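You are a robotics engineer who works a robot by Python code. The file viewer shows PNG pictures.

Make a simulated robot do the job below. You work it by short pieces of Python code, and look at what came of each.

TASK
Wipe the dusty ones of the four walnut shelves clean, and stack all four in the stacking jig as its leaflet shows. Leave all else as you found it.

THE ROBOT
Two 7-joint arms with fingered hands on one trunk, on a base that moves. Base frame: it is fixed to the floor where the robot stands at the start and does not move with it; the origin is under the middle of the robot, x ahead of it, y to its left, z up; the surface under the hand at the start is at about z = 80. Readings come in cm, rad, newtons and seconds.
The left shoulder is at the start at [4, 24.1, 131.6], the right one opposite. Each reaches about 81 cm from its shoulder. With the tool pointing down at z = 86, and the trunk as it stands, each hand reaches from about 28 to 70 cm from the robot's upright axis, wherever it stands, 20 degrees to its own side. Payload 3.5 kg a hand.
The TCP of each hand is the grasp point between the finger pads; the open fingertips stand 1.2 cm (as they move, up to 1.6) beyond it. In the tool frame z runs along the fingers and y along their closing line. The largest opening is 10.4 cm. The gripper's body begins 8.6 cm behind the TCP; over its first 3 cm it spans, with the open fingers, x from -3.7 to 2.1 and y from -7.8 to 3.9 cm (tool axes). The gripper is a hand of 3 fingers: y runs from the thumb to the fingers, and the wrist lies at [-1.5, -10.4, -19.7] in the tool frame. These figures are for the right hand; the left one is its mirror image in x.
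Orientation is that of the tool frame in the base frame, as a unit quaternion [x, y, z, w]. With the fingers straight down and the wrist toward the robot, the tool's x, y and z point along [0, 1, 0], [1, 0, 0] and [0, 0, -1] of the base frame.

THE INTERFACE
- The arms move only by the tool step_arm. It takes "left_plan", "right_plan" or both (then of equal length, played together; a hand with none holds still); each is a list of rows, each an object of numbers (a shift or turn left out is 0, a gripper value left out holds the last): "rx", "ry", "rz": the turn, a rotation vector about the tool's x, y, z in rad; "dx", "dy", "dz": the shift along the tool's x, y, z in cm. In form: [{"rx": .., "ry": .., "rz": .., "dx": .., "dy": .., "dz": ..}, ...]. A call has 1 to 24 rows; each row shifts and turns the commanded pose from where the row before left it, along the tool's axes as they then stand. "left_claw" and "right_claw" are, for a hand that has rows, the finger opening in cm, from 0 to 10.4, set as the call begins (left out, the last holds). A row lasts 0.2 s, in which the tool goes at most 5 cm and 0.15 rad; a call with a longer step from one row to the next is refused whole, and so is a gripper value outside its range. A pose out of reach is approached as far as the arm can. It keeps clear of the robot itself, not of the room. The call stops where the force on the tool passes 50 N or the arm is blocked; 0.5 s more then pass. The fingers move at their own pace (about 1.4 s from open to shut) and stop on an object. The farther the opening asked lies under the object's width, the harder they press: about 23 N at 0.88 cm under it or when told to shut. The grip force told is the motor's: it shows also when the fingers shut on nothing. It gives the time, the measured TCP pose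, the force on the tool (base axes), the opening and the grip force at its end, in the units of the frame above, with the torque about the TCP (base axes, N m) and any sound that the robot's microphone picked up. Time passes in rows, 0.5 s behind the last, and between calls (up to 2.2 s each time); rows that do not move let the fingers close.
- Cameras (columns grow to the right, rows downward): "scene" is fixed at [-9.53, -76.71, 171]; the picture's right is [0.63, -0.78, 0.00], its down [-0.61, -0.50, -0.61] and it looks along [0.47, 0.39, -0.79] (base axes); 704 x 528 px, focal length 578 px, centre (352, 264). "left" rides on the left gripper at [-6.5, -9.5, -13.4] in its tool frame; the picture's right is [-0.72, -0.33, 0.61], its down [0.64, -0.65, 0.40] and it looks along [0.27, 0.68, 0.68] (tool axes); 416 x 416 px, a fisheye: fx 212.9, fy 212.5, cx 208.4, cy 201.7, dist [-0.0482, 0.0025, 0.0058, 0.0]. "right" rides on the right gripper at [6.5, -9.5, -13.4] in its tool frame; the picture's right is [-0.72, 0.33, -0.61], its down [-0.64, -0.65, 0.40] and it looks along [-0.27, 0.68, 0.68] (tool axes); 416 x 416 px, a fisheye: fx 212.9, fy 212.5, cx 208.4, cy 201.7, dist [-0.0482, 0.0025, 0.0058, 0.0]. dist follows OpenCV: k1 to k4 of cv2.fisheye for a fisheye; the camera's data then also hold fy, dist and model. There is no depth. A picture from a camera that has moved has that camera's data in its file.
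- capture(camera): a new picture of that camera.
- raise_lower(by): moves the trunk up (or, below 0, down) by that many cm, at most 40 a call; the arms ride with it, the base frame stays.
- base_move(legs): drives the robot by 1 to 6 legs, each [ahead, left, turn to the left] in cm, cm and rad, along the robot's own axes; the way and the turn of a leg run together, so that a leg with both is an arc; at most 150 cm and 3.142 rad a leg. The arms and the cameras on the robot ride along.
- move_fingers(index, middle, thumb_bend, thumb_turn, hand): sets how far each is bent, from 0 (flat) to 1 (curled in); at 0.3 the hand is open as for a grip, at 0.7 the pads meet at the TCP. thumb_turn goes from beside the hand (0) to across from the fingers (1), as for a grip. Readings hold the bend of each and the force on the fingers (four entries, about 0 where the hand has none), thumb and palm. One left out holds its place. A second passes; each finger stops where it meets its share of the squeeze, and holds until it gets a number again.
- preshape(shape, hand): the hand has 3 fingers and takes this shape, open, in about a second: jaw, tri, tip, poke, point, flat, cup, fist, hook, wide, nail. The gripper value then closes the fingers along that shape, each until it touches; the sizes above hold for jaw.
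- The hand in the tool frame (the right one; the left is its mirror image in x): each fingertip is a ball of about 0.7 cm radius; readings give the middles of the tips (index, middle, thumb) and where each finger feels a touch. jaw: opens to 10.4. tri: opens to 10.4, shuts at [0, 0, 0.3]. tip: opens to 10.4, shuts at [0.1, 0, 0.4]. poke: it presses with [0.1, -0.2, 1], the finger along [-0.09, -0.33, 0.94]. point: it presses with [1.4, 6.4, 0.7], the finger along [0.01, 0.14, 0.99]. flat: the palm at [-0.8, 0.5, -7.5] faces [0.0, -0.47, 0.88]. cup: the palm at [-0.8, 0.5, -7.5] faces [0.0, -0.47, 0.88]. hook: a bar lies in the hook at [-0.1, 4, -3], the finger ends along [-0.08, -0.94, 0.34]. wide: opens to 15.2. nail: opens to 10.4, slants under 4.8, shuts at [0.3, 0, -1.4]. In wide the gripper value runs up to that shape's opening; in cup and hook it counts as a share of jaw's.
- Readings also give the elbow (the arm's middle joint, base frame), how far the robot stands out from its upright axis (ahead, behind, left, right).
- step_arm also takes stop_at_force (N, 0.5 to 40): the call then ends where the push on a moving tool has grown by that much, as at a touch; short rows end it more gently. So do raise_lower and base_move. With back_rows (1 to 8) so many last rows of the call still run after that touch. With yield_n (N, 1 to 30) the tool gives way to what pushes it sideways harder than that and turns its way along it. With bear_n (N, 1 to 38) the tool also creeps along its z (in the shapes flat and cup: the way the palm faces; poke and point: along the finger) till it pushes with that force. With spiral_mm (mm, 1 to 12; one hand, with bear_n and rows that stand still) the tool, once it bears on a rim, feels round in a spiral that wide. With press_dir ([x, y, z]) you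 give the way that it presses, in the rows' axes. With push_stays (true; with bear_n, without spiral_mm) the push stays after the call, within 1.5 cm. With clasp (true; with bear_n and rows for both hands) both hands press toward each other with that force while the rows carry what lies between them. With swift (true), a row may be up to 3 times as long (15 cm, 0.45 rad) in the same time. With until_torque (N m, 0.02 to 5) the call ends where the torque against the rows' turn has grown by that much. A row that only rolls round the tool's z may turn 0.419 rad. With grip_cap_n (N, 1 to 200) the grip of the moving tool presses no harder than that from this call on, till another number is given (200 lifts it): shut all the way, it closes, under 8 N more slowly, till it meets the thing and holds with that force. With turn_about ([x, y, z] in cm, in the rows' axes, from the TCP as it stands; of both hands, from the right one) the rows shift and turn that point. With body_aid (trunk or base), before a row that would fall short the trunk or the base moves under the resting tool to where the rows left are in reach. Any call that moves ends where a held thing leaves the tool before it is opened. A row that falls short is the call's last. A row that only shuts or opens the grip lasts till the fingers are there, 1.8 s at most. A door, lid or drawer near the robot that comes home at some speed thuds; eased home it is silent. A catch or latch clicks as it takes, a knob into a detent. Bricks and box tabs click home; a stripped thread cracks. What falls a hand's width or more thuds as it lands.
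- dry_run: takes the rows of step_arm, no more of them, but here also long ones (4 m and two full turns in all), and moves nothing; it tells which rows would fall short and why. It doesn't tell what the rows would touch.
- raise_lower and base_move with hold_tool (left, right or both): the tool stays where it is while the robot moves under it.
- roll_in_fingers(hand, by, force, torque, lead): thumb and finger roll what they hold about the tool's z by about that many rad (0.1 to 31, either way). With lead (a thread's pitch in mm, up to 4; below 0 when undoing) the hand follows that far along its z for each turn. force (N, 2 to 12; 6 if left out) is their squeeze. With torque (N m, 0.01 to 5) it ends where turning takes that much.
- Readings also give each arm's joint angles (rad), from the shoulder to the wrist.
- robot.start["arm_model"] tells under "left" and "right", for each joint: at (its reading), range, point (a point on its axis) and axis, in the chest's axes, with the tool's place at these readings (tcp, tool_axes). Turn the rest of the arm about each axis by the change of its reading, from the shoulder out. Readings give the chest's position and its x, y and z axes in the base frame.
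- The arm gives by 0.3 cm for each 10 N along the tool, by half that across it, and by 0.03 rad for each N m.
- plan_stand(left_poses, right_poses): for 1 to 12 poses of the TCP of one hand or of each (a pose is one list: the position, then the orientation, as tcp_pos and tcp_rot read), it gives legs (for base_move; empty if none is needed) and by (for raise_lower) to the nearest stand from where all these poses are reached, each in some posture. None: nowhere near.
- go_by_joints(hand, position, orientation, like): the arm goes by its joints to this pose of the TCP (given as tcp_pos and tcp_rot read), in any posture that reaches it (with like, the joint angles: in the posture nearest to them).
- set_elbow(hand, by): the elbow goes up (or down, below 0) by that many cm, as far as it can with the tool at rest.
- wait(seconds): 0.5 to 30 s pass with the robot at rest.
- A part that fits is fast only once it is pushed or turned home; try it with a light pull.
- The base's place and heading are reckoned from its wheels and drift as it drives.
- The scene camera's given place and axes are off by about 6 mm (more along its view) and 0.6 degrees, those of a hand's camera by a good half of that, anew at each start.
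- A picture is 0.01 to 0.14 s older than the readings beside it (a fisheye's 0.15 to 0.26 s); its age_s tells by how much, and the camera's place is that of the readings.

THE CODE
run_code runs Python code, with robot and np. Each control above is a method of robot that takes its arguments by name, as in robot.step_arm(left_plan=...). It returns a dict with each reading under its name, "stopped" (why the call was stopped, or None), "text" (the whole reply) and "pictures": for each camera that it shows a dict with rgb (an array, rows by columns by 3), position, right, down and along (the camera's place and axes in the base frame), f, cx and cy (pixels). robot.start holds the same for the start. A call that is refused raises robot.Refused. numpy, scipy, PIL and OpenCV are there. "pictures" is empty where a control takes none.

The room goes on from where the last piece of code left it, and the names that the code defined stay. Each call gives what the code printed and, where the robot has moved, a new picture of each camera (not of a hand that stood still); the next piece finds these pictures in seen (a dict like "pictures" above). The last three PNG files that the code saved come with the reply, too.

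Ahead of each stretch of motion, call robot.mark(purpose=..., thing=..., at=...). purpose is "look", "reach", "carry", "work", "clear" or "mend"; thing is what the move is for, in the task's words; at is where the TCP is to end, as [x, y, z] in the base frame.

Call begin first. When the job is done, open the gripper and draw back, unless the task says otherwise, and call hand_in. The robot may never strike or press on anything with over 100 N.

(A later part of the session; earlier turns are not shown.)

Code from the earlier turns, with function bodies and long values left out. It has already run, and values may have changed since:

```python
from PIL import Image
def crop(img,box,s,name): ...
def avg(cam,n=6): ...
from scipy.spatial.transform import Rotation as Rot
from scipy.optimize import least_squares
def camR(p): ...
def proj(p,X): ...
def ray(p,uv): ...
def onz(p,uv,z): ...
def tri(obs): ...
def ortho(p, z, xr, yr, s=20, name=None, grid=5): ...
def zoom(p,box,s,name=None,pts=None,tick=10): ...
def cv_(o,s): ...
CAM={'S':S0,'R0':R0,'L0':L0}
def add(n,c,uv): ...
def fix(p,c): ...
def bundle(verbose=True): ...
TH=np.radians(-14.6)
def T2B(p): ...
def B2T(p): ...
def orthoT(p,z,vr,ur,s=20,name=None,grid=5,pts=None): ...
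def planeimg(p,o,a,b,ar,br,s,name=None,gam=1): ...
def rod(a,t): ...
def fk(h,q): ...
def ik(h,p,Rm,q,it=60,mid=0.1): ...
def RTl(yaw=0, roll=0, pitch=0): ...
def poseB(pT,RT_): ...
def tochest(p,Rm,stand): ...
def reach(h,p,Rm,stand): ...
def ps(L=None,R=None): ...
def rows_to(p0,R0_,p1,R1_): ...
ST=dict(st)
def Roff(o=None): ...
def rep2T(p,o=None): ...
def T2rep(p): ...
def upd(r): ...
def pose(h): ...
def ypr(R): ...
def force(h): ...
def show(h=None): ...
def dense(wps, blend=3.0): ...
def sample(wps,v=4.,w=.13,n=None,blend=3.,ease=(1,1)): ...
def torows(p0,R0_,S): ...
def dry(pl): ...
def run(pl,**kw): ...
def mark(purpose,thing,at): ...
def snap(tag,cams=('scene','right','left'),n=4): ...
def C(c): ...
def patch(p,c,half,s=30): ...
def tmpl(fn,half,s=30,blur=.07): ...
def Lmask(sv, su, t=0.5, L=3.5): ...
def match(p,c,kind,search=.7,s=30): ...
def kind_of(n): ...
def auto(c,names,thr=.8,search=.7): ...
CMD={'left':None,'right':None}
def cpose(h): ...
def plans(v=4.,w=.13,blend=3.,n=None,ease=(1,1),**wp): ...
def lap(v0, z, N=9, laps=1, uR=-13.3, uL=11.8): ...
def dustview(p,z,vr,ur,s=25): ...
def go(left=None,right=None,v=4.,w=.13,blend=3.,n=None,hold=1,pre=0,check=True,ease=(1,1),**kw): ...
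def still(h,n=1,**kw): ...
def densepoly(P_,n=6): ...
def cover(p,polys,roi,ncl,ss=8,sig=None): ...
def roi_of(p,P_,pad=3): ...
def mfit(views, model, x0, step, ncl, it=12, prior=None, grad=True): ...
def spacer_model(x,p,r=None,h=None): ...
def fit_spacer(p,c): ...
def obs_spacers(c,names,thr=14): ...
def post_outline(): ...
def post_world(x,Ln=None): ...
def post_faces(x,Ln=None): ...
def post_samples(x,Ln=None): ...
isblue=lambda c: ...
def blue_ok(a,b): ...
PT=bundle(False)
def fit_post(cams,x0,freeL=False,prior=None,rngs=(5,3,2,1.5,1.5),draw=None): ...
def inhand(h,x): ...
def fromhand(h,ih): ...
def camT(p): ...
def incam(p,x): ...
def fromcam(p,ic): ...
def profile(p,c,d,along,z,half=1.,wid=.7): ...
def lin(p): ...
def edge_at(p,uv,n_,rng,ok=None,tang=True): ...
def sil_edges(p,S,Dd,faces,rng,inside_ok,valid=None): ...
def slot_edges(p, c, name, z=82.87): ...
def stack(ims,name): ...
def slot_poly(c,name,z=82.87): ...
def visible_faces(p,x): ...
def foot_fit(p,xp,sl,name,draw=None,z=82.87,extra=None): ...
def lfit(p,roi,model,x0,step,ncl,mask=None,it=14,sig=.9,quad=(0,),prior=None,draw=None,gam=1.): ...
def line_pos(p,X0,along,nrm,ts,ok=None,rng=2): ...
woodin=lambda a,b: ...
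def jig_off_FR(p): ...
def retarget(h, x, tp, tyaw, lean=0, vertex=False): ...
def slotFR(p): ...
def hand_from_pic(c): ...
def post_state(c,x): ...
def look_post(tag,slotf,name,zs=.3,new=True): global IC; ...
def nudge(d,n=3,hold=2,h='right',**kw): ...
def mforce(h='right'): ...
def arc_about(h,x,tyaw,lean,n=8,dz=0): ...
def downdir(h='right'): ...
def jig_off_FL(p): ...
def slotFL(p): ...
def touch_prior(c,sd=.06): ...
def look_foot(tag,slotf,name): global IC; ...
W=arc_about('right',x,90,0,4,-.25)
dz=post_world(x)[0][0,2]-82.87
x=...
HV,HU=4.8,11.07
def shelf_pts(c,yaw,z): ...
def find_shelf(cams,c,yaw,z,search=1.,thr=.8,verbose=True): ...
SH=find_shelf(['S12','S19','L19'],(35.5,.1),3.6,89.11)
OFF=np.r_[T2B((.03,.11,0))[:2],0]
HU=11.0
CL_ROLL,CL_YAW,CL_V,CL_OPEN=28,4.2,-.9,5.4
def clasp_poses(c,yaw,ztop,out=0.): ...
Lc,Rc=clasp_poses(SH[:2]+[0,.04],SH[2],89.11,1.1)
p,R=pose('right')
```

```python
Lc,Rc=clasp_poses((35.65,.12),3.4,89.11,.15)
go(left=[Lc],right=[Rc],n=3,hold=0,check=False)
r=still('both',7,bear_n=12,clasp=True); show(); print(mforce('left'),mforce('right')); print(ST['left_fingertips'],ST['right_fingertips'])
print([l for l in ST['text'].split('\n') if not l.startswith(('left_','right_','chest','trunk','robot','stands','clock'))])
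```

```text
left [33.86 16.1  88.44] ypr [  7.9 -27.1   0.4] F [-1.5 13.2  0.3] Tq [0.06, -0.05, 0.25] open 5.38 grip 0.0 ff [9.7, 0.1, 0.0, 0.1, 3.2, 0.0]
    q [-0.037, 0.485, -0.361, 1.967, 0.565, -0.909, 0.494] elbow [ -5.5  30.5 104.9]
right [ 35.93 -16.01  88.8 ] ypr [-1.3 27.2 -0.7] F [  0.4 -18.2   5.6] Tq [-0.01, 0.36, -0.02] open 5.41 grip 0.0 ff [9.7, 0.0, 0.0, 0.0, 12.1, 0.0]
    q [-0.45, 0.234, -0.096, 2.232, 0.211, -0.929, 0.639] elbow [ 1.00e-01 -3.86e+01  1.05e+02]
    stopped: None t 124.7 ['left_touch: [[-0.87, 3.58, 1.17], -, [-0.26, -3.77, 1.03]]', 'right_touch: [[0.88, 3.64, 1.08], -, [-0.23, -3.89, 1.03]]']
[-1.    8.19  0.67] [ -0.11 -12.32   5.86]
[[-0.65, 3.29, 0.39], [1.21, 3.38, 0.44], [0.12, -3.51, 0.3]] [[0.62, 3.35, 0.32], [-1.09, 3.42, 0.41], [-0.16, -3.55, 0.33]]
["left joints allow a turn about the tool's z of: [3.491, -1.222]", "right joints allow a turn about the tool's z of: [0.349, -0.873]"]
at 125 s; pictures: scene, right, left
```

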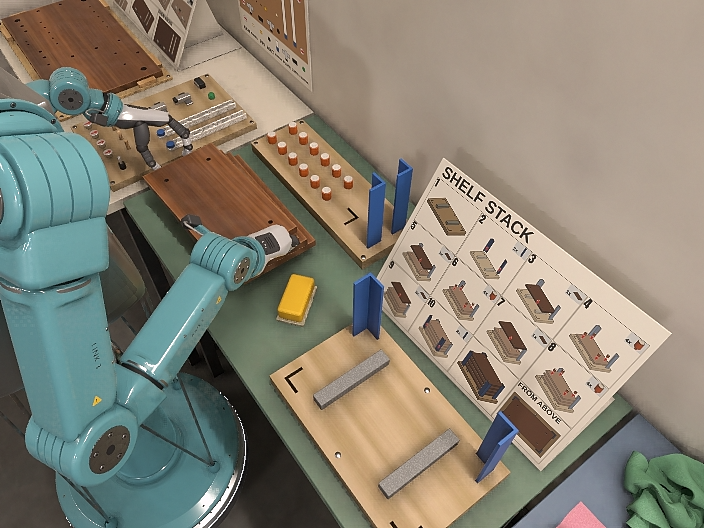

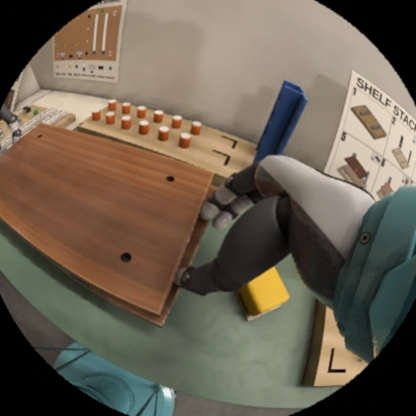

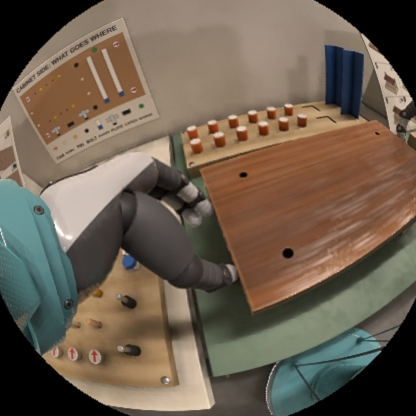

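```python
def nudge2(dl,dr,n=3,hold=1,**kw):
    CMD['left']=CMD['right']=None; pl,Rl=pose('left'); pr,Rr=pose('right')
    mk=lambda p,R,d:[(p+np.array(a,float),R,.2) for a in (d if np.ndim(d)==2 else [d])]
    return go(left=mk(pl,Rl,dl),right=mk(pr,Rr,dr),n=n,hold=hold,check=False,**kw)
def touches(h):
    p,R=pose(h); t=ST.get(h+'_touch') if (h+'_touch') in ST['text'] else None
    if isinstance(t,str): t=eval(t.replace('-,','None,').replace('-]','None]'))
    return None if t is None else [None if a is None else (p+R@np.array(a)).round(2).tolist() for a in t]
mark('mend','shelf',Rc[0]+[0,0,.7])
nudge2([[0,.9,0],[0,.9,.62]],[[0,-1.1,.2],[0,-1.1,.72]],n=4,hold=1); show()
r=still('both',8,bear_n=12,clasp=True); show(); print(mforce('left'),mforce('right')); print(touches('left'),touches('right'))
```

```text
left [33.86 16.35 89.05] ypr [  7.4 -27.9   0.1] F [-0.7  0.6 -0.8] Tq [0.0, -0.02, 0.02] open 5.38 grip 0.2 ff [0.1, 0.1, 0.1, 0.0, 0.0, 0.1]
    q [-0.028, 0.508, -0.354, 1.976, 0.609, -0.916, 0.489] elbow [ -5.4  30.9 105.1]
right [ 35.74 -16.46  89.3 ] ypr [-0.6 28.  -0. ] F [-0.2 -0.6  0.1] Tq [-0.01, -0.02, -0.01] open 5.34 grip 0.1 ff [0.0, 0.0, 0.0, 0.1, 0.0, 0.0]
    q [-0.469, 0.257, -0.079, 2.25, 0.244, -0.911, 0.637] elbow [ -0.  -39.2 105.3]
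    stopped: None t 126.2 []
left [33.93 16.19 88.96] ypr [  8.  -27.2   0.3] F [-2.3 14.2  0.3] Tq [0.08, -0.05, 0.19] open 5.38 grip 0.0 ff [9.7, 0.1, 0.0, 0.1, 5.9, 0.0]
    q [-0.033, 0.49, -0.358, 1.986, 0.565, -0.927, 0.506] elbow [ -5.1  30.4 104.9]
right [ 35.63 -15.97  89.27] ypr [-1.2 27.3  0.2] F [ -0.6 -14.5   0.6] Tq [-0.1, -0.02, -0.19] open 5.35 grip 0.0 ff [10.2, 0.0, 0.0, 0.1, 4.2, 0.0]
    q [-0.461, 0.227, -0.093, 2.251, 0.199, -0.927, 0.641] elbow [ -0.  -38.4 105.2]
    stopped: None t 128.3 ['left_touch: [[-1.03, 3.57, 1.16], -, [-0.21, -3.81, 1.21]]', 'right_touch: [[0.96, 3.6, 1.06], -, [0.27, -3.97, 1.06]]']
[-1.4  10.41  1.12] [ -0.32 -10.39   1.48]
[[37.67, 15.27, 88.41], None, [30.27, 14.92, 87.96]] [[39.26, -14.71, 88.78], None, [31.68, -15.16, 88.44]]
at 128 s; pictures: scene, right, left
```

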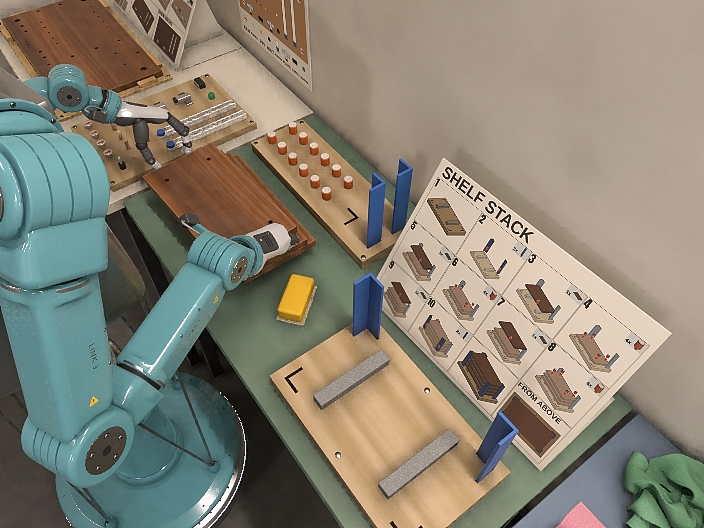

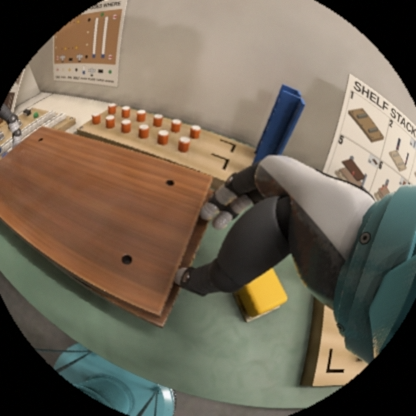

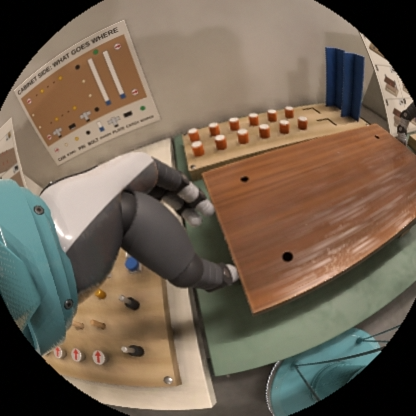

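```python
def carry(c0,steps,n=None,v=3.,hold=1,N=13,check=True,**kw):
    # steps: [(shift, yaw)] of the shelf about its centre c0, each from the start
    CMD['left']=CMD['right']=None; W={}
    for h in ('left','right'):
        p,R=pose(h); W[h]=[]
        for s in steps:
            Rz=Rot.from_euler('z',s[1],degrees=True).as_matrix() if np.ndim(s[1])==0 else s[1]
            W[h].append((np.array(c0)+s[0]+Rz@(p-c0),Rz@R)+tuple(s[2:]))
    if N: kw.update(bear_n=N,clasp=True)
    return go(left=W['left'],right=W['right'],n=n,v=v,hold=hold,check=check,**kw)
mark('carry','shelf',(35,-67.9,86.2))
carry(np.array([35.65,.1,88.3]),[((0,0,1.2),0,.5),((-1,0,3),-3.4)],n=7,hold=3); show(); print(mforce('left'),mforce('right')); print(touches('left'),touches('right'))
```

```text
left [33.97 16.16 91.92] ypr [  4.5 -26.7   0.1] F [-0.9 12.7 -1.5] Tq [0.13, -0.05, -0.11] open 5.52 grip 0.1 ff [4.8, 0.0, 0.0, 0.0, 8.5, 0.1]
    q [0.016, 0.539, -0.356, 2.051, 0.644, -1.012, 0.494] elbow [ -4.2  31.9 105.7]
right [ 33.75 -16.04  92.13] ypr [-4.5 27.3 -0.3] F [  0.3 -12.4  -3.2] Tq [-0.14, 0.09, -0.16] open 5.43 grip 0.1 ff [7.8, 0.0, 0.1, 0.0, 4.9, 0.0]
    q [-0.538, 0.169, -0.091, 2.396, 0.113, -1.011, 0.681] elbow [ -2.5 -37.3 105.7]
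    stopped: None t 130.8 ['left_touch: [[-0.99, 3.61, 1.18], -, [-0.37, -3.84, 1.32]]', 'right_touch: [[0.99, 3.68, 1.18], -, [0.3, -3.87, 1.19]]']
[-0.61 12.57 -2.53] [ -0.04 -12.47  -2.23]
[[37.68, 15.04, 91.32], None, [30.22, 14.94, 90.9]] [[37.52, -14.9, 91.52], None, [29.95, -14.94, 91.23]]
at 131 s; pictures: scene, right, left
```

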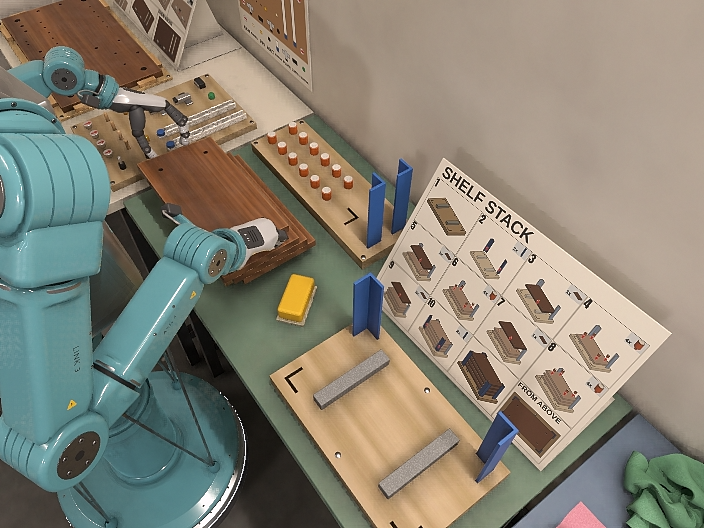

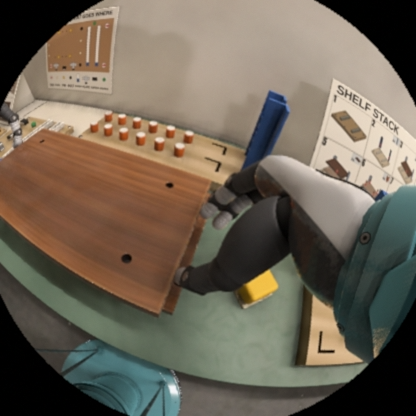

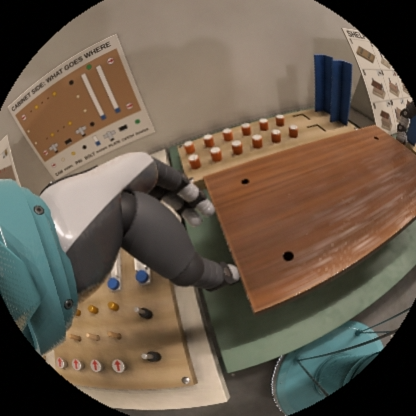

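```python
def base_T():
    x,y,h=ST['robot x, y, heading']; return rep2T([x,y,0])[:2],np.degrees(h+OFF[2]-TH)
def drive(v,u,hd=None,**kw):
    x,y,h=ST['robot x, y, heading']; t=T2rep([v,u,0]); d=Rot.from_euler('z',-h).apply(t-[x,y,0])
    r=upd(robot.base_move(legs=[[float(d[0]),float(d[1]),0. if hd is None else float(np.radians(hd)+TH-OFF[2]-h)]],**kw)); CMD['left']=CMD['right']=None
    print('base',base_T(),r['stopped'],'t',r['clock']); return r
print(base_T())
drive(-7,-42); show(); print(touches('left'),touches('right'))
snap(46,n=4)
```

```text
(array([-0.06554451, -6.94179206]), np.float64(14.771887338539248))
base (array([ -6.84911171, -41.99357256]), np.float64(14.657295779513085)) None t 135.6
left [ 26.95 -19.4   92.07] ypr [  4.2 -27.8   0.1] F [ 0.7 -0.6  0.2] Tq [0.02, 0.01, 0.02] open 5.37 grip 0.1 ff [0.0, 0.0, 0.1, 0.0, 0.1, 0.0]
    q [0.016, 0.532, -0.361, 2.053, 0.649, -1.009, 0.496] elbow [-11.2  -3.  105.6]
right [ 26.71 -50.36  92.3 ] ypr [-4.1 27.9 -0.2] F [-0.  -0.3  0. ] Tq [-0.01, -0.01, 0.03] open 5.36 grip 0.0 ff [0.0, 0.0, 0.0, 0.0, 0.0, 0.1]
    q [-0.532, 0.164, -0.103, 2.396, 0.113, -1.011, 0.682] elbow [ -9.5 -72.1 105.8]
    stopped: None t 135.6 []
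None None
at 136 s; pictures: scene, right, left
```

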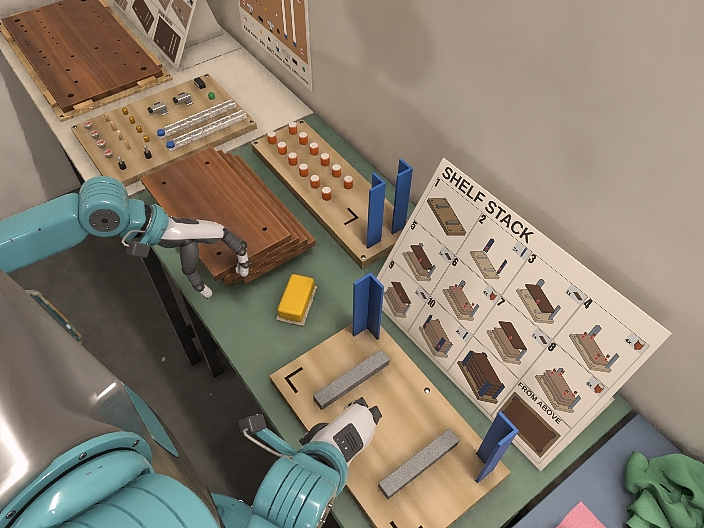

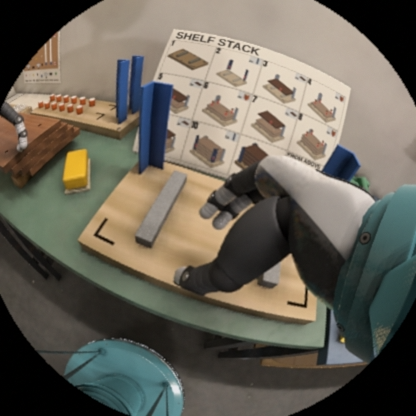

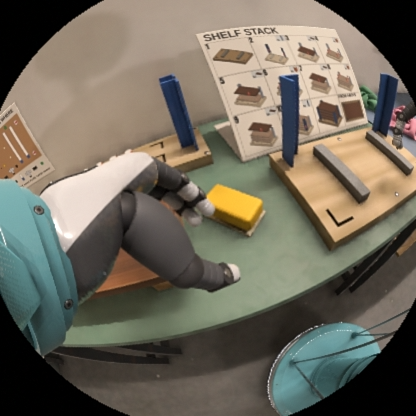

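```python
print(ST['text'])
Image.fromarray(np.vstack([orthoT(C(c),89.11,(22,50),(-22,18),25,grid=5) for c in ('S46','S12')])).save('o1.png')
SH=find_shelf(['S46'],(34.6,-.5),0,89.11,1.6)
Image.fromarray(np.hstack([zoom(CAM['L45'],(170,170,260,300),7),zoom(CAM['R45'],(160,170,250,300),7)])).save('r1.png')
```

```text
clock: 135.6
left_tcp_pos: [21.13, -25.67, 92.07]
left_tcp_rot: [0.746, 0.622, -0.184, 0.154]
left_ft_force: [0.5, -0.7, 0.2]
left_wrist_torque: [0.02, 0.01, 0.02]
left_opening: 5.37
left_finger_force: 0.1
left_shape: jaw
left_bend: [0.5, 0.49, 0.5, 1.0]
left_finger forces: [0.0, 0.0, 0.1, 0.0, 0.1, 0.0]
left_fingertips: [[-0.58, 3.39, 0.39], [1.21, 3.38, 0.44], [0.02, -3.51, 0.25]]
left_joint angles: [0.016, 0.532, -0.361, 2.053, 0.649, -1.009, 0.496]
left_elbow: [-11.68, -0.17, 105.6]
right_tcp_pos: [13.1, -55.57, 92.3]
right_tcp_rot: [0.788, 0.566, 0.195, -0.142]
right_ft_force: [-0.1, -0.3, 0.0]
right_wrist_torque: [-0.01, -0.01, 0.03]
right_opening: 5.36
right_finger_force: 0.0
right_shape: jaw
right_bend: [0.49, 0.49, 0.5, 1.0]
right_finger forces: [0.0, 0.0, 0.0, 0.0, 0.0, 0.1]
right_fingertips: [[0.62, 3.35, 0.32], [-1.09, 3.42, 0.41], [0.05, -3.45, 0.26]]
right_joint angles: [-0.532, 0.164, -0.103, 2.396, 0.113, -1.011, 0.682]
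right_elbow: [-27.38, -67.49, 105.82]
trunk travel left (down, up): [-41.6, 33.8]
robot x, y, heading: [-17.27, -39.01, 0.001]
stands out: [45.6, 24.0, 45.6, 34.2]
chest position: [-15.44, -38.76, 132.29]
chest axes: [[0.9986, 0.0018, -0.0535], [-0.0017, 1.0, 0.0006], [0.0535, -0.0005, 0.9986]]
   S46 FL [39.11 10.49] 0.95
   S46 NL [29.54 10.35] 0.95
   S46 FR [ 39.32 -11.47] 0.96
   S46 NR [ 29.74 -11.58] 0.95
shelf [34.43 -0.55  0.57] res 0.05
at 136 s; pictures: o1.png, r1.png
```

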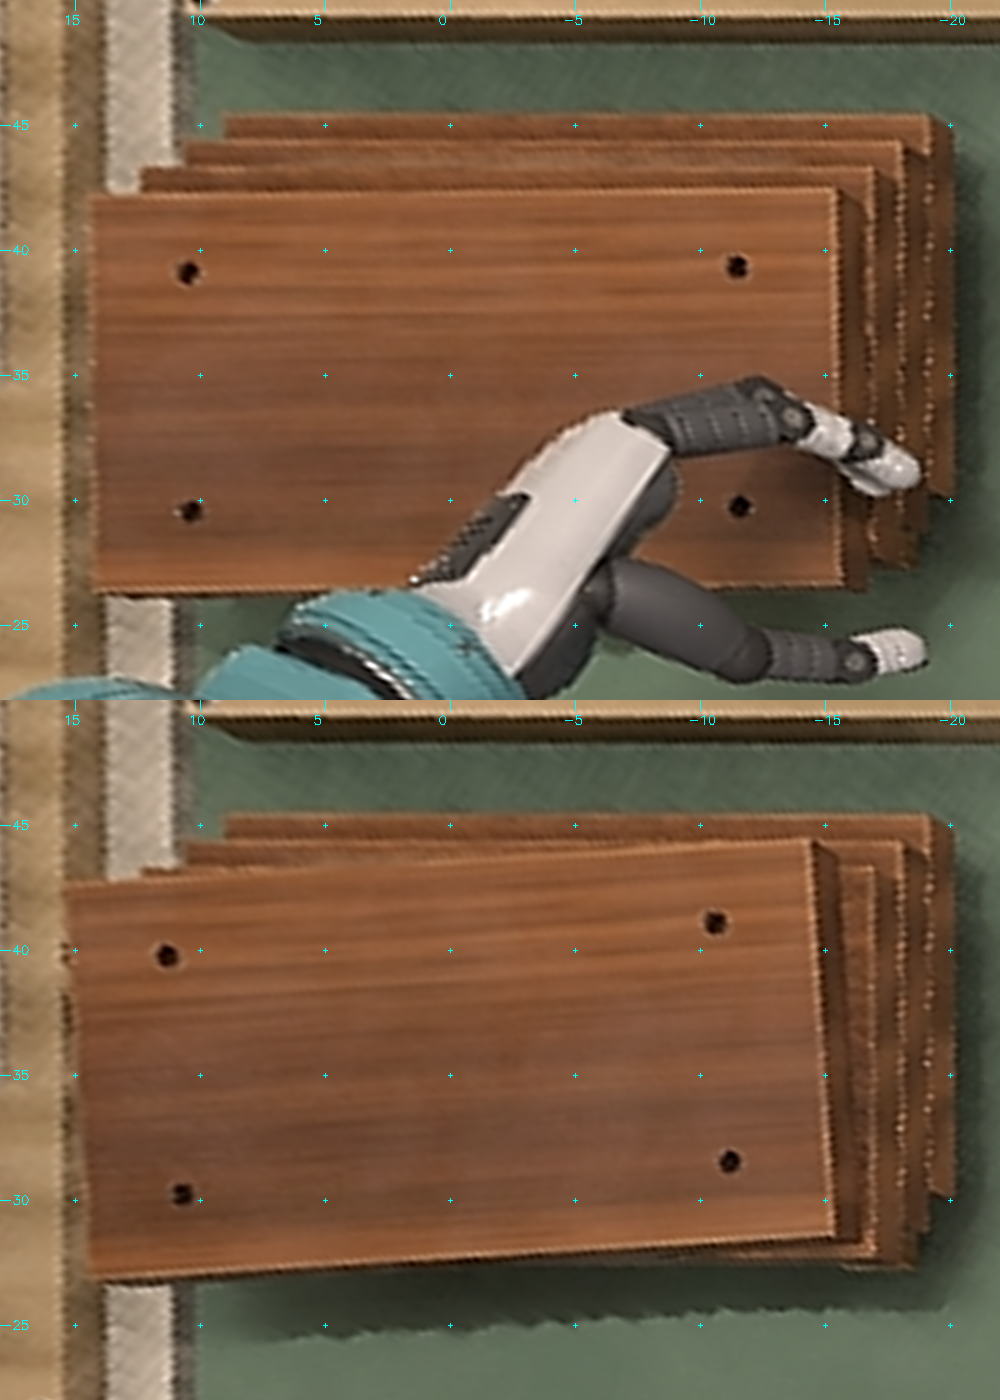

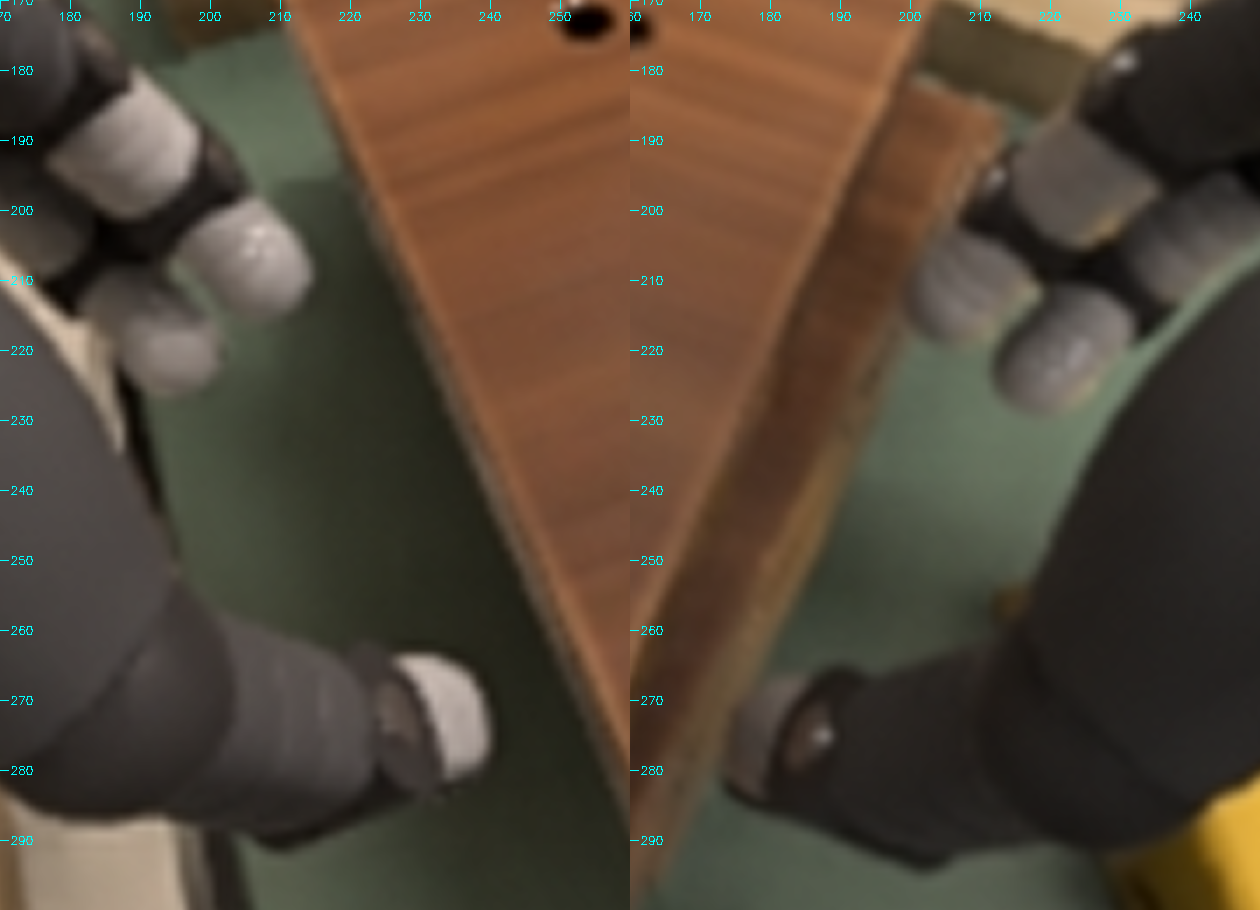

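```python
mark('mend','shelf',(33.5,-17.5,89))
nudge2([0,1,3.5],[0,-1,3.5],n=3,hold=0)
drive(-6,-25,0); show()
CL_PITCH=-3.0
def clasp_poses(c,yaw,ztop,out=0.):
    Rz=Rot.from_euler('z',yaw,degrees=True).as_matrix(); o=np.r_[c[:2],ztop-.3]
    Rp=Rot.from_euler('y',-CL_PITCH,degrees=True).as_matrix()
    return ((o+Rz@[CL_V,16.15+out,0],Rz@Rp@RTl(CL_YAW,-CL_ROLL)),(o+Rz@[CL_V,-16.15-out,0],Rz@Rp@RTl(-CL_YAW,CL_ROLL)))
CL_YAW=4.6; CL_V=-.7
Lc,Rc=clasp_poses(SH[:2],SH[2],89.11,1.)
for nm,(p,R),t in (('L',Lc,[[-1.0,3.6,1.17],[-.25,-3.82,1.22]]),('R',Rc,[[.97,3.62,1.12],[.27,-3.92,1.12]])): print(nm,(p+np.array(t)@R.T).round(2))
WL=[(Lc[0]+[0,1,6],Lc[1],3),Lc]; WR=[(Rc[0]+[-2,-2,6],Rc[1],3),Rc]
seq=[clasp_poses(c,0,z) for c,z in (((34.4,-.5),91.5),((30.5,-15),91.5),((30.5,-51.7),89),((36,-51.7),86.2))]
pl,_=plans(left=WL+[s[0] for s in seq],right=WR+[s[1] for s in seq]); print(dry(pl))
```

```text
base (array([ -3.76590789, -25.02857759]), np.float64(-0.18231111437523823)) None t 138.4
left [ 34.84 -10.87  95.52] ypr [-10.5 -27.8   0.2] F [-1.3 -0.3  0.8] Tq [-0.01, -0.01, 0.0] open 5.37 grip 0.1 ff [0.1, 0.0, 0.0, 0.0, 0.0, 0.0]
    q [0.049, 0.574, -0.321, 2.135, 0.698, -1.1, 0.541] elbow [  2.7  14.7 106.2]
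right [ 26.19 -42.71  95.63] ypr [-18.9  27.9  -0.1] F [-0.3 -0.1  0.3] Tq [0.0, -0.02, -0.03] open 5.36 grip 0.1 ff [0.0, 0.1, 0.0, 0.0, 0.1, 0.0]
    q [-0.515, 0.222, -0.075, 2.51, 0.15, -1.133, 0.73] elbow [-13.5 -55.3 105.5]
    stopped: None t 138.4 []
L [[37.24 15.49 88.05]
 [29.78 15.46 88.05]]
R [[ 37.57 -16.58  88.08]
 [ 30.   -16.67  88.15]]
every row is in reach
left fingertips at the last pose, as now bent (base frame): [[28.3, -44.7, 85.6], [28.5, -43.2, 84.8], [21.6, -42.9, 85.8]]
right fingertips at the last pose, as now bent (base frame): [[20.4, -75.1, 85.6], [19.9, -76.5, 84.8], [13.7, -73.4, 85.8]]
at 138 s; pictures: scene, right, left
```

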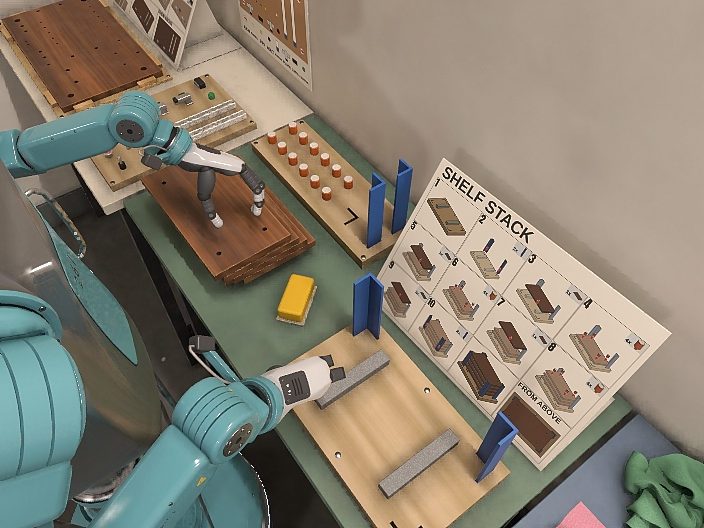

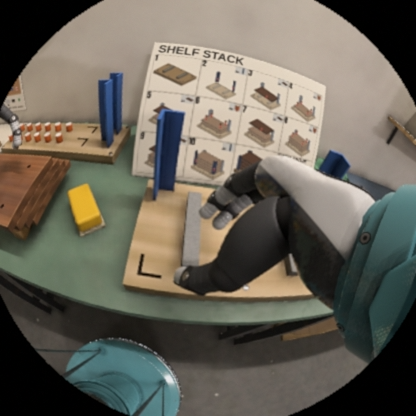

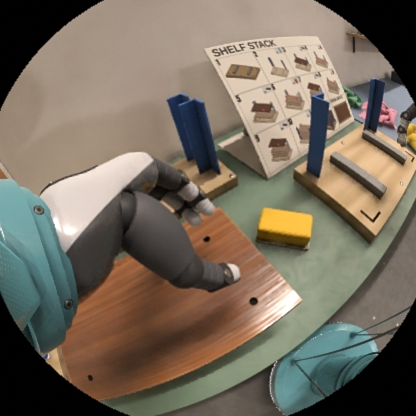

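```python
def drive(v,u,hd=None,**kw):
    x,y,h=ST['robot x, y, heading']; t=T2rep([v,u,0]); a=0. if hd is None else float(np.radians(hd)+TH-OFF[2]-h)
    d=Rot.from_euler('z',-h-a/2).apply(t-[x,y,0])/np.sinc(a/2/np.pi)
    r=upd(robot.base_move(legs=[[float(d[0]),float(d[1]),a]],**kw)); CMD['left']=CMD['right']=None
    print('base',base_T(),r['stopped'],'t',r['clock']); return r
def localize(cams,feats,search=1.2,thr=.85,apply=True):
    global OFF
    A=[];B_=[]
    for c in cams:
        p=C(c)
        for n,X,kind in feats:
            uv=proj(p,T2B(X))
            if np.hypot(uv[0]-208,uv[1]-202)>215 or not(8<uv[0]<408 and 8<uv[1]<408) or np.linalg.norm(T2B(X)-p['position'])>50: continue
            if kind=='top':
                q,sc=match(p,X,'top',search)
                if sc<.7: continue
                q,r=fit_spacer(p,q); sc=1 if r<16 else 0
            else: q,sc=match(p,X,kind,search)
            if sc>thr: A.append(q); B_.append(np.array(X,float)); print('  ',c,n,(q-X)[:2].round(2),round(sc,2))
    A=T2B(np.array(A)); B_=T2B(np.array(B_)); cen=A.mean(0)
    f=lambda y:np.r_[(((A-cen)@Rot.from_euler('z',y[2]).as_matrix().T+cen+[y[0],y[1],0])-B_)[:,:2].ravel()/.08,y[2]/.01]
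    y=least_squares(f,np.zeros(3),loss='soft_l1').x; Rz=Rot.from_euler('z',y[2]).as_matrix(); t=cen+[y[0],y[1],0]-Rz@cen
    print('shift',B2T([y[0],y[1],0])[:2].round(2),'turn',np.degrees(y[2]).round(2),'res',(np.abs(f(y)[:-1]).max()*.08).round(2))
    if apply:
        OFF=np.r_[(Rz@np.r_[OFF[:2],0]+t)[:2],OFF[2]+y[2]]
        for c in cams: CAM[c]['off']=OFF.copy()
        CMD['left']=CMD['right']=None
JF=[(n,B2T(PT[n]),n) for n in ('jNL','jNR')]
holes=lambda sh,z:[(n,X,'hole') for n,X in shelf_pts(sh[:2],sh[2],z).items()]
snap(47,n=4)
localize(['R47','L47'],JF+holes(SH,89.11))
mark('reach','shelf',Rc[0])
go(left=WL,right=WR,hold=2); show()
snap(48,n=4); localize(['R48','L48'],JF+holes(SH,89.11))
```

```text
R47 jNL [0.07 0.36] 0.97
   R47 FR [0.15 0.38] 0.94
   L47 jNL [0.11 0.4 ] 0.96
   L47 NL [ 0.23 -0.07] 0.98
   L47 FR [0.08 0.14] 0.97
   L47 NR [0.17 0.17] 0.98
shift [-0.13 -0.26] turn 0.09 res 0.33
left [33.39 16.6  88.8 ] ypr [  6.8 -27.6  -3.5] F [-0.5  0.2 -0.1] Tq [-0.01, 0.03, 0.01] open 5.37 grip 0.0 ff [0.0, 0.1, 0.0, 0.1, 0.0, 0.0]
    q [-0.281, 0.859, 0.164, 1.62, 1.401, -0.808, -0.058] elbow [ -4.   21.9 113. ]
right [ 33.8  -17.62  88.83] ypr [-5.6 27.9 -3.3] F [-0.5 -0.4  0.7] Tq [0.03, 0.0, 0.04] open 5.36 grip 0.1 ff [0.1, 0.0, 0.1, 0.0, 0.1, 0.0]
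    q [0.251, 0.108, -0.939, 1.765, -0.113, -1.126, 1.264] elbow [  7.6 -49.9 102.7]
    stopped: None t 141.1 []
   R48 FL [-0.13 -0.09] 0.95
   R48 FR [-0.19 -0.14] 0.98
   R48 NR [-0.21 -0.12] 0.98
   L48 FL [-0.26 -0.03] 0.98
   L48 NL [-0.21 -0.  ] 0.97
   L48 FR [-0.31  0.13] 0.96
shift [0.22 0.06] turn 0.05 res 0.2
at 141 s; pictures: scene, right, left
```

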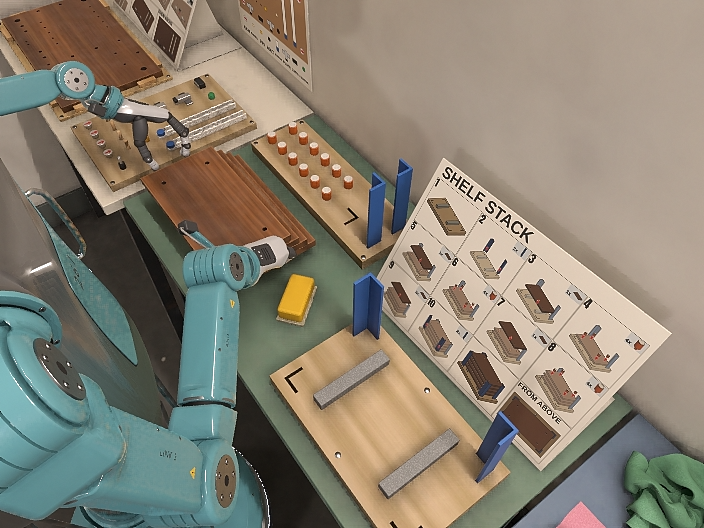

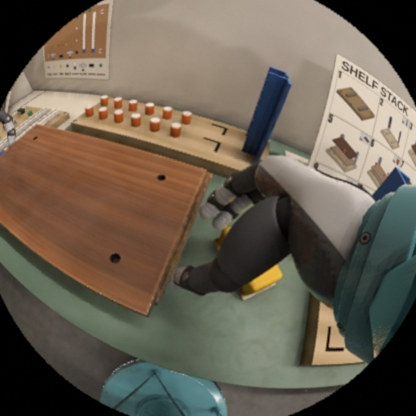

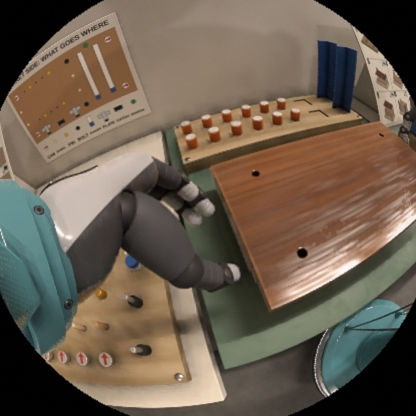

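```python
Lc,Rc=clasp_poses(SH[:2],SH[2],89.11,.1)
go(left=[Lc],right=[Rc],n=3,hold=0,check=False)
r=still('both',8,bear_n=25,clasp=True); show(); print(mforce('left'),mforce('right')); print(touches('left'),touches('right'))
```

```text
left [33.79 15.35 88.79] ypr [  7.3 -26.1  -2.9] F [-0.3 29.1 -2.1] Tq [0.28, -0.08, 0.25] open 5.36 grip 0.1 ff [19.4, 0.0, 0.1, 0.0, 11.9, 0.0]
    q [-0.298, 0.852, 0.152, 1.695, 1.292, -0.784, 0.056] elbow [ -4.   22.2 112.8]
right [ 34.28 -16.44  88.73] ypr [-6.6 26.  -3.7] F [ -1.2 -30.2   3.4] Tq [-0.18, 0.11, -0.15] open 5.38 grip 0.1 ff [17.0, 0.0, 0.0, 0.1, 12.7, 0.0]
    q [0.264, 0.052, -0.946, 1.721, -0.148, -1.166, 1.265] elbow [  8.  -48.4 102.7]
    stopped: None t 144.1 ['left_touch: [[-0.77, 3.81, 1.15], -, [0.0, -3.71, 1.07]]', 'right_touch: [[0.87, 3.74, 1.18], -, [0.08, -3.9, 1.08]]']
[-1.   19.48  0.65] [ -1.5  -20.23   3.8 ]
[[37.67, 14.55, 87.92], None, [30.11, 14.49, 88.0]] [[38.07, -15.47, 87.84], None, [30.39, -15.55, 88.02]]
at 144 s; pictures: scene, right, left
```

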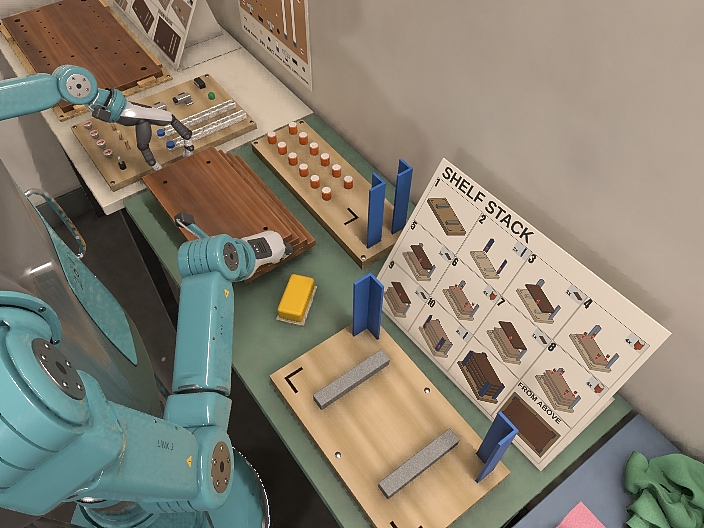

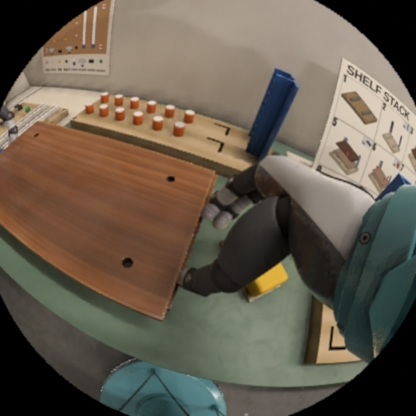

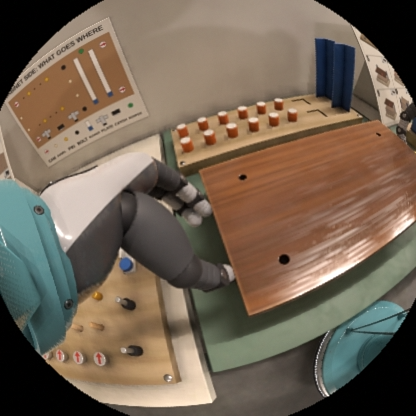

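```python
def holepix(c):
    p=CAM[c]; out=[]
    for q in HP[c[0]]:
        x0,y0=int(q[0])-11,int(q[1])-11; a=p['rgb'][y0:y0+23,x0:x0+23,0].astype(float); w=np.clip(np.median(a)*.6-a,0,None)
        out.append([round(x0+(w.sum(0)*np.arange(23)).sum()/w.sum(),2),round(y0+(w.sum(1)*np.arange(23)).sum()/w.sum(),2)])
    return out
HP={'R':[(127,262),(171,179)],'L':[(284,259),(243,177)]}
snap(49,('right','left'),2); print(holepix('R49'),holepix('L49'))
carry(np.r_[SH[:2],88.3],[((0,0,1.2),0)],n=4,hold=3,N=25); show(); print(mforce('left'),mforce('right')); print(touches('left'),touches('right'))
snap(50,('right','left'),2); print(holepix('R50'),holepix('L50'))
upd(robot.wait(seconds=2)); show(); snap(51,('right','left'),2); print(holepix('R51'),holepix('L51')); print(touches('left'),touches('right'))
```

```text
[[np.float64(127.13), np.float64(261.77)], [np.float64(170.55), np.float64(178.5)]] [[np.float64(283.74), np.float64(258.94)], [np.float64(242.29), np.float64(176.92)]]
left [33.88 15.5  90.11] ypr [  6.4 -26.4  -3. ] F [-1.1 23.3 -1.6] Tq [0.21, -0.01, -0.23] open 5.42 grip 0.2 ff [11.7, 0.0, 0.1, 0.0, 14.4, 0.0]
    q [-0.309, 0.873, 0.175, 1.712, 1.323, -0.805, 0.051] elbow [ -3.7  22.4 113.2]
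right [ 34.14 -16.86  89.45] ypr [-6.  26.  -3.9] F [  1.2 -23.4  -2.4] Tq [-0.18, 0.02, 0.1] open 5.49 grip 0.0 ff [10.6, 0.0, 0.1, 0.0, 12.7, 0.0]
    q [0.267, 0.063, -0.939, 1.758, -0.129, -1.194, 1.244] elbow [  8.1 -48.8 102.9]
    stopped: None t 146.0 ['left_touch: [[-1.02, 3.56, 1.2], -, [-0.32, -3.92, 1.19]]', 'right_touch: [[1.07, 3.52, 1.08], -, [0.5, -3.98, 1.13]]']
[-0.61 24.6  -2.14] [  0.37 -25.15  -2.83]
[[37.52, 14.37, 89.32], None, [30.01, 14.33, 89.37]] [[37.72, -15.69, 88.73], None, [30.2, -15.62, 88.9]]
[[np.float64(122.89), np.float64(260.05)], [np.float64(167.97), np.float64(176.9)]] [[np.float64(289.89), np.float64(257.42)], [np.float64(245.66), np.float64(176.05)]]
left [33.89 15.47 90.06] ypr [  6.5 -26.5  -3.1] F [ 0.5 23.4 -2.6] Tq [0.23, 0.03, -0.14] open 5.54 grip 0.0 ff [11.7, 0.0, 0.0, 0.0, 12.9, 0.0]
    q [-0.311, 0.871, 0.175, 1.714, 1.323, -0.803, 0.049] elbow [ -4.1  22.4 113.1]
right [ 34.2  -16.76  89.49] ypr [-5.8 25.9 -3.8] F [  0.5 -22.3  -2.5] Tq [-0.18, 0.01, 0.17] open 5.41 grip 0.1 ff [9.2, 0.0, 0.0, 0.1, 13.3, 0.0]
    q [0.269, 0.063, -0.941, 1.758, -0.126, -1.192, 1.243] elbow [  8.2 -48.8 102.5]
    stopped: None t 148.0 ['left_touch: [[-0.89, 3.58, 1.2], -, [-0.27, -3.95, 1.17]]', 'right_touch: [[1.03, 3.68, 1.17], -, [0.34, -3.9, 1.22]]']
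[[np.float64(124.01), np.float64(259.93)], [np.float64(169.07), np.float64(177.4)]] [[np.float64(288.57), np.float64(257.9)], [np.float64(244.28), np.float64(177.08)]]
[[37.53, 14.46, 89.21], None, [29.98, 14.36, 89.32]] [[37.93, -15.59, 88.67], None, [30.32, -15.64, 88.77]]
at 148 s; pictures: scene, right, left
```

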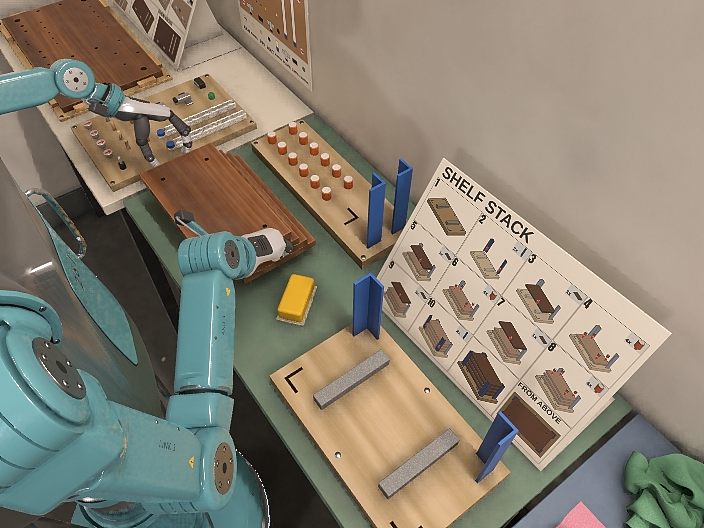

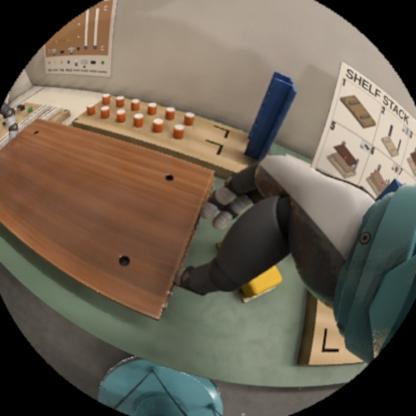

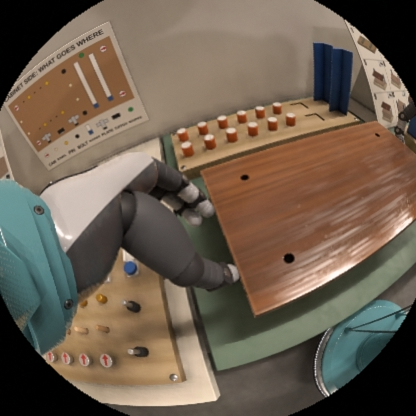

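```python
import inspect
show()
```

```text
left [33.89 15.47 90.06] ypr [  6.5 -26.5  -3.1] F [ 0.5 23.4 -2.6] Tq [0.23, 0.03, -0.14] open 5.54 grip 0.0 ff [11.7, 0.0, 0.0, 0.0, 12.9, 0.0]
    q [-0.311, 0.871, 0.175, 1.714, 1.323, -0.803, 0.049] elbow [ -4.1  22.4 113.1]
right [ 34.2  -16.76  89.49] ypr [-5.8 25.9 -3.8] F [  0.5 -22.3  -2.5] Tq [-0.18, 0.01, 0.17] open 5.41 grip 0.1 ff [9.2, 0.0, 0.0, 0.1, 13.3, 0.0]
    q [0.269, 0.063, -0.941, 1.758, -0.126, -1.192, 1.243] elbow [  8.2 -48.8 102.5]
    stopped: None t 148.0 ['left_touch: [[-0.89, 3.58, 1.2], -, [-0.27, -3.95, 1.17]]', 'right_touch: [[1.03, 3.68, 1.17], -, [0.34, -3.9, 1.22]]']
at 148 s; pictures: none, as the robot has not moved
```

```python
from PIL import Image
snap(52,n=2)
Image.fromarray(CAM['S52']['rgb'].astype(np.uint8)).resize((1408,1056),Image.LANCZOS).save('s.png')
Image.fromarray(np.hstack([CAM['L52']['rgb'],CAM['R52']['rgb']]).astype(np.uint8)).resize((1664,832),Image.LANCZOS).save('h.png')
print(base_T(), JF)
```

```text
(array([ -3.62364039, -25.26482447]), np.float64(-0.041299741624906294)) [('jNL', array([ 27.55155961, -36.35776127,  82.88898109]), 'jNL'), ('jNR', array([ 27.53083128, -67.08839303,  82.87224493]), 'jNR')]
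at 148 s; pictures: s.png, h.png
```

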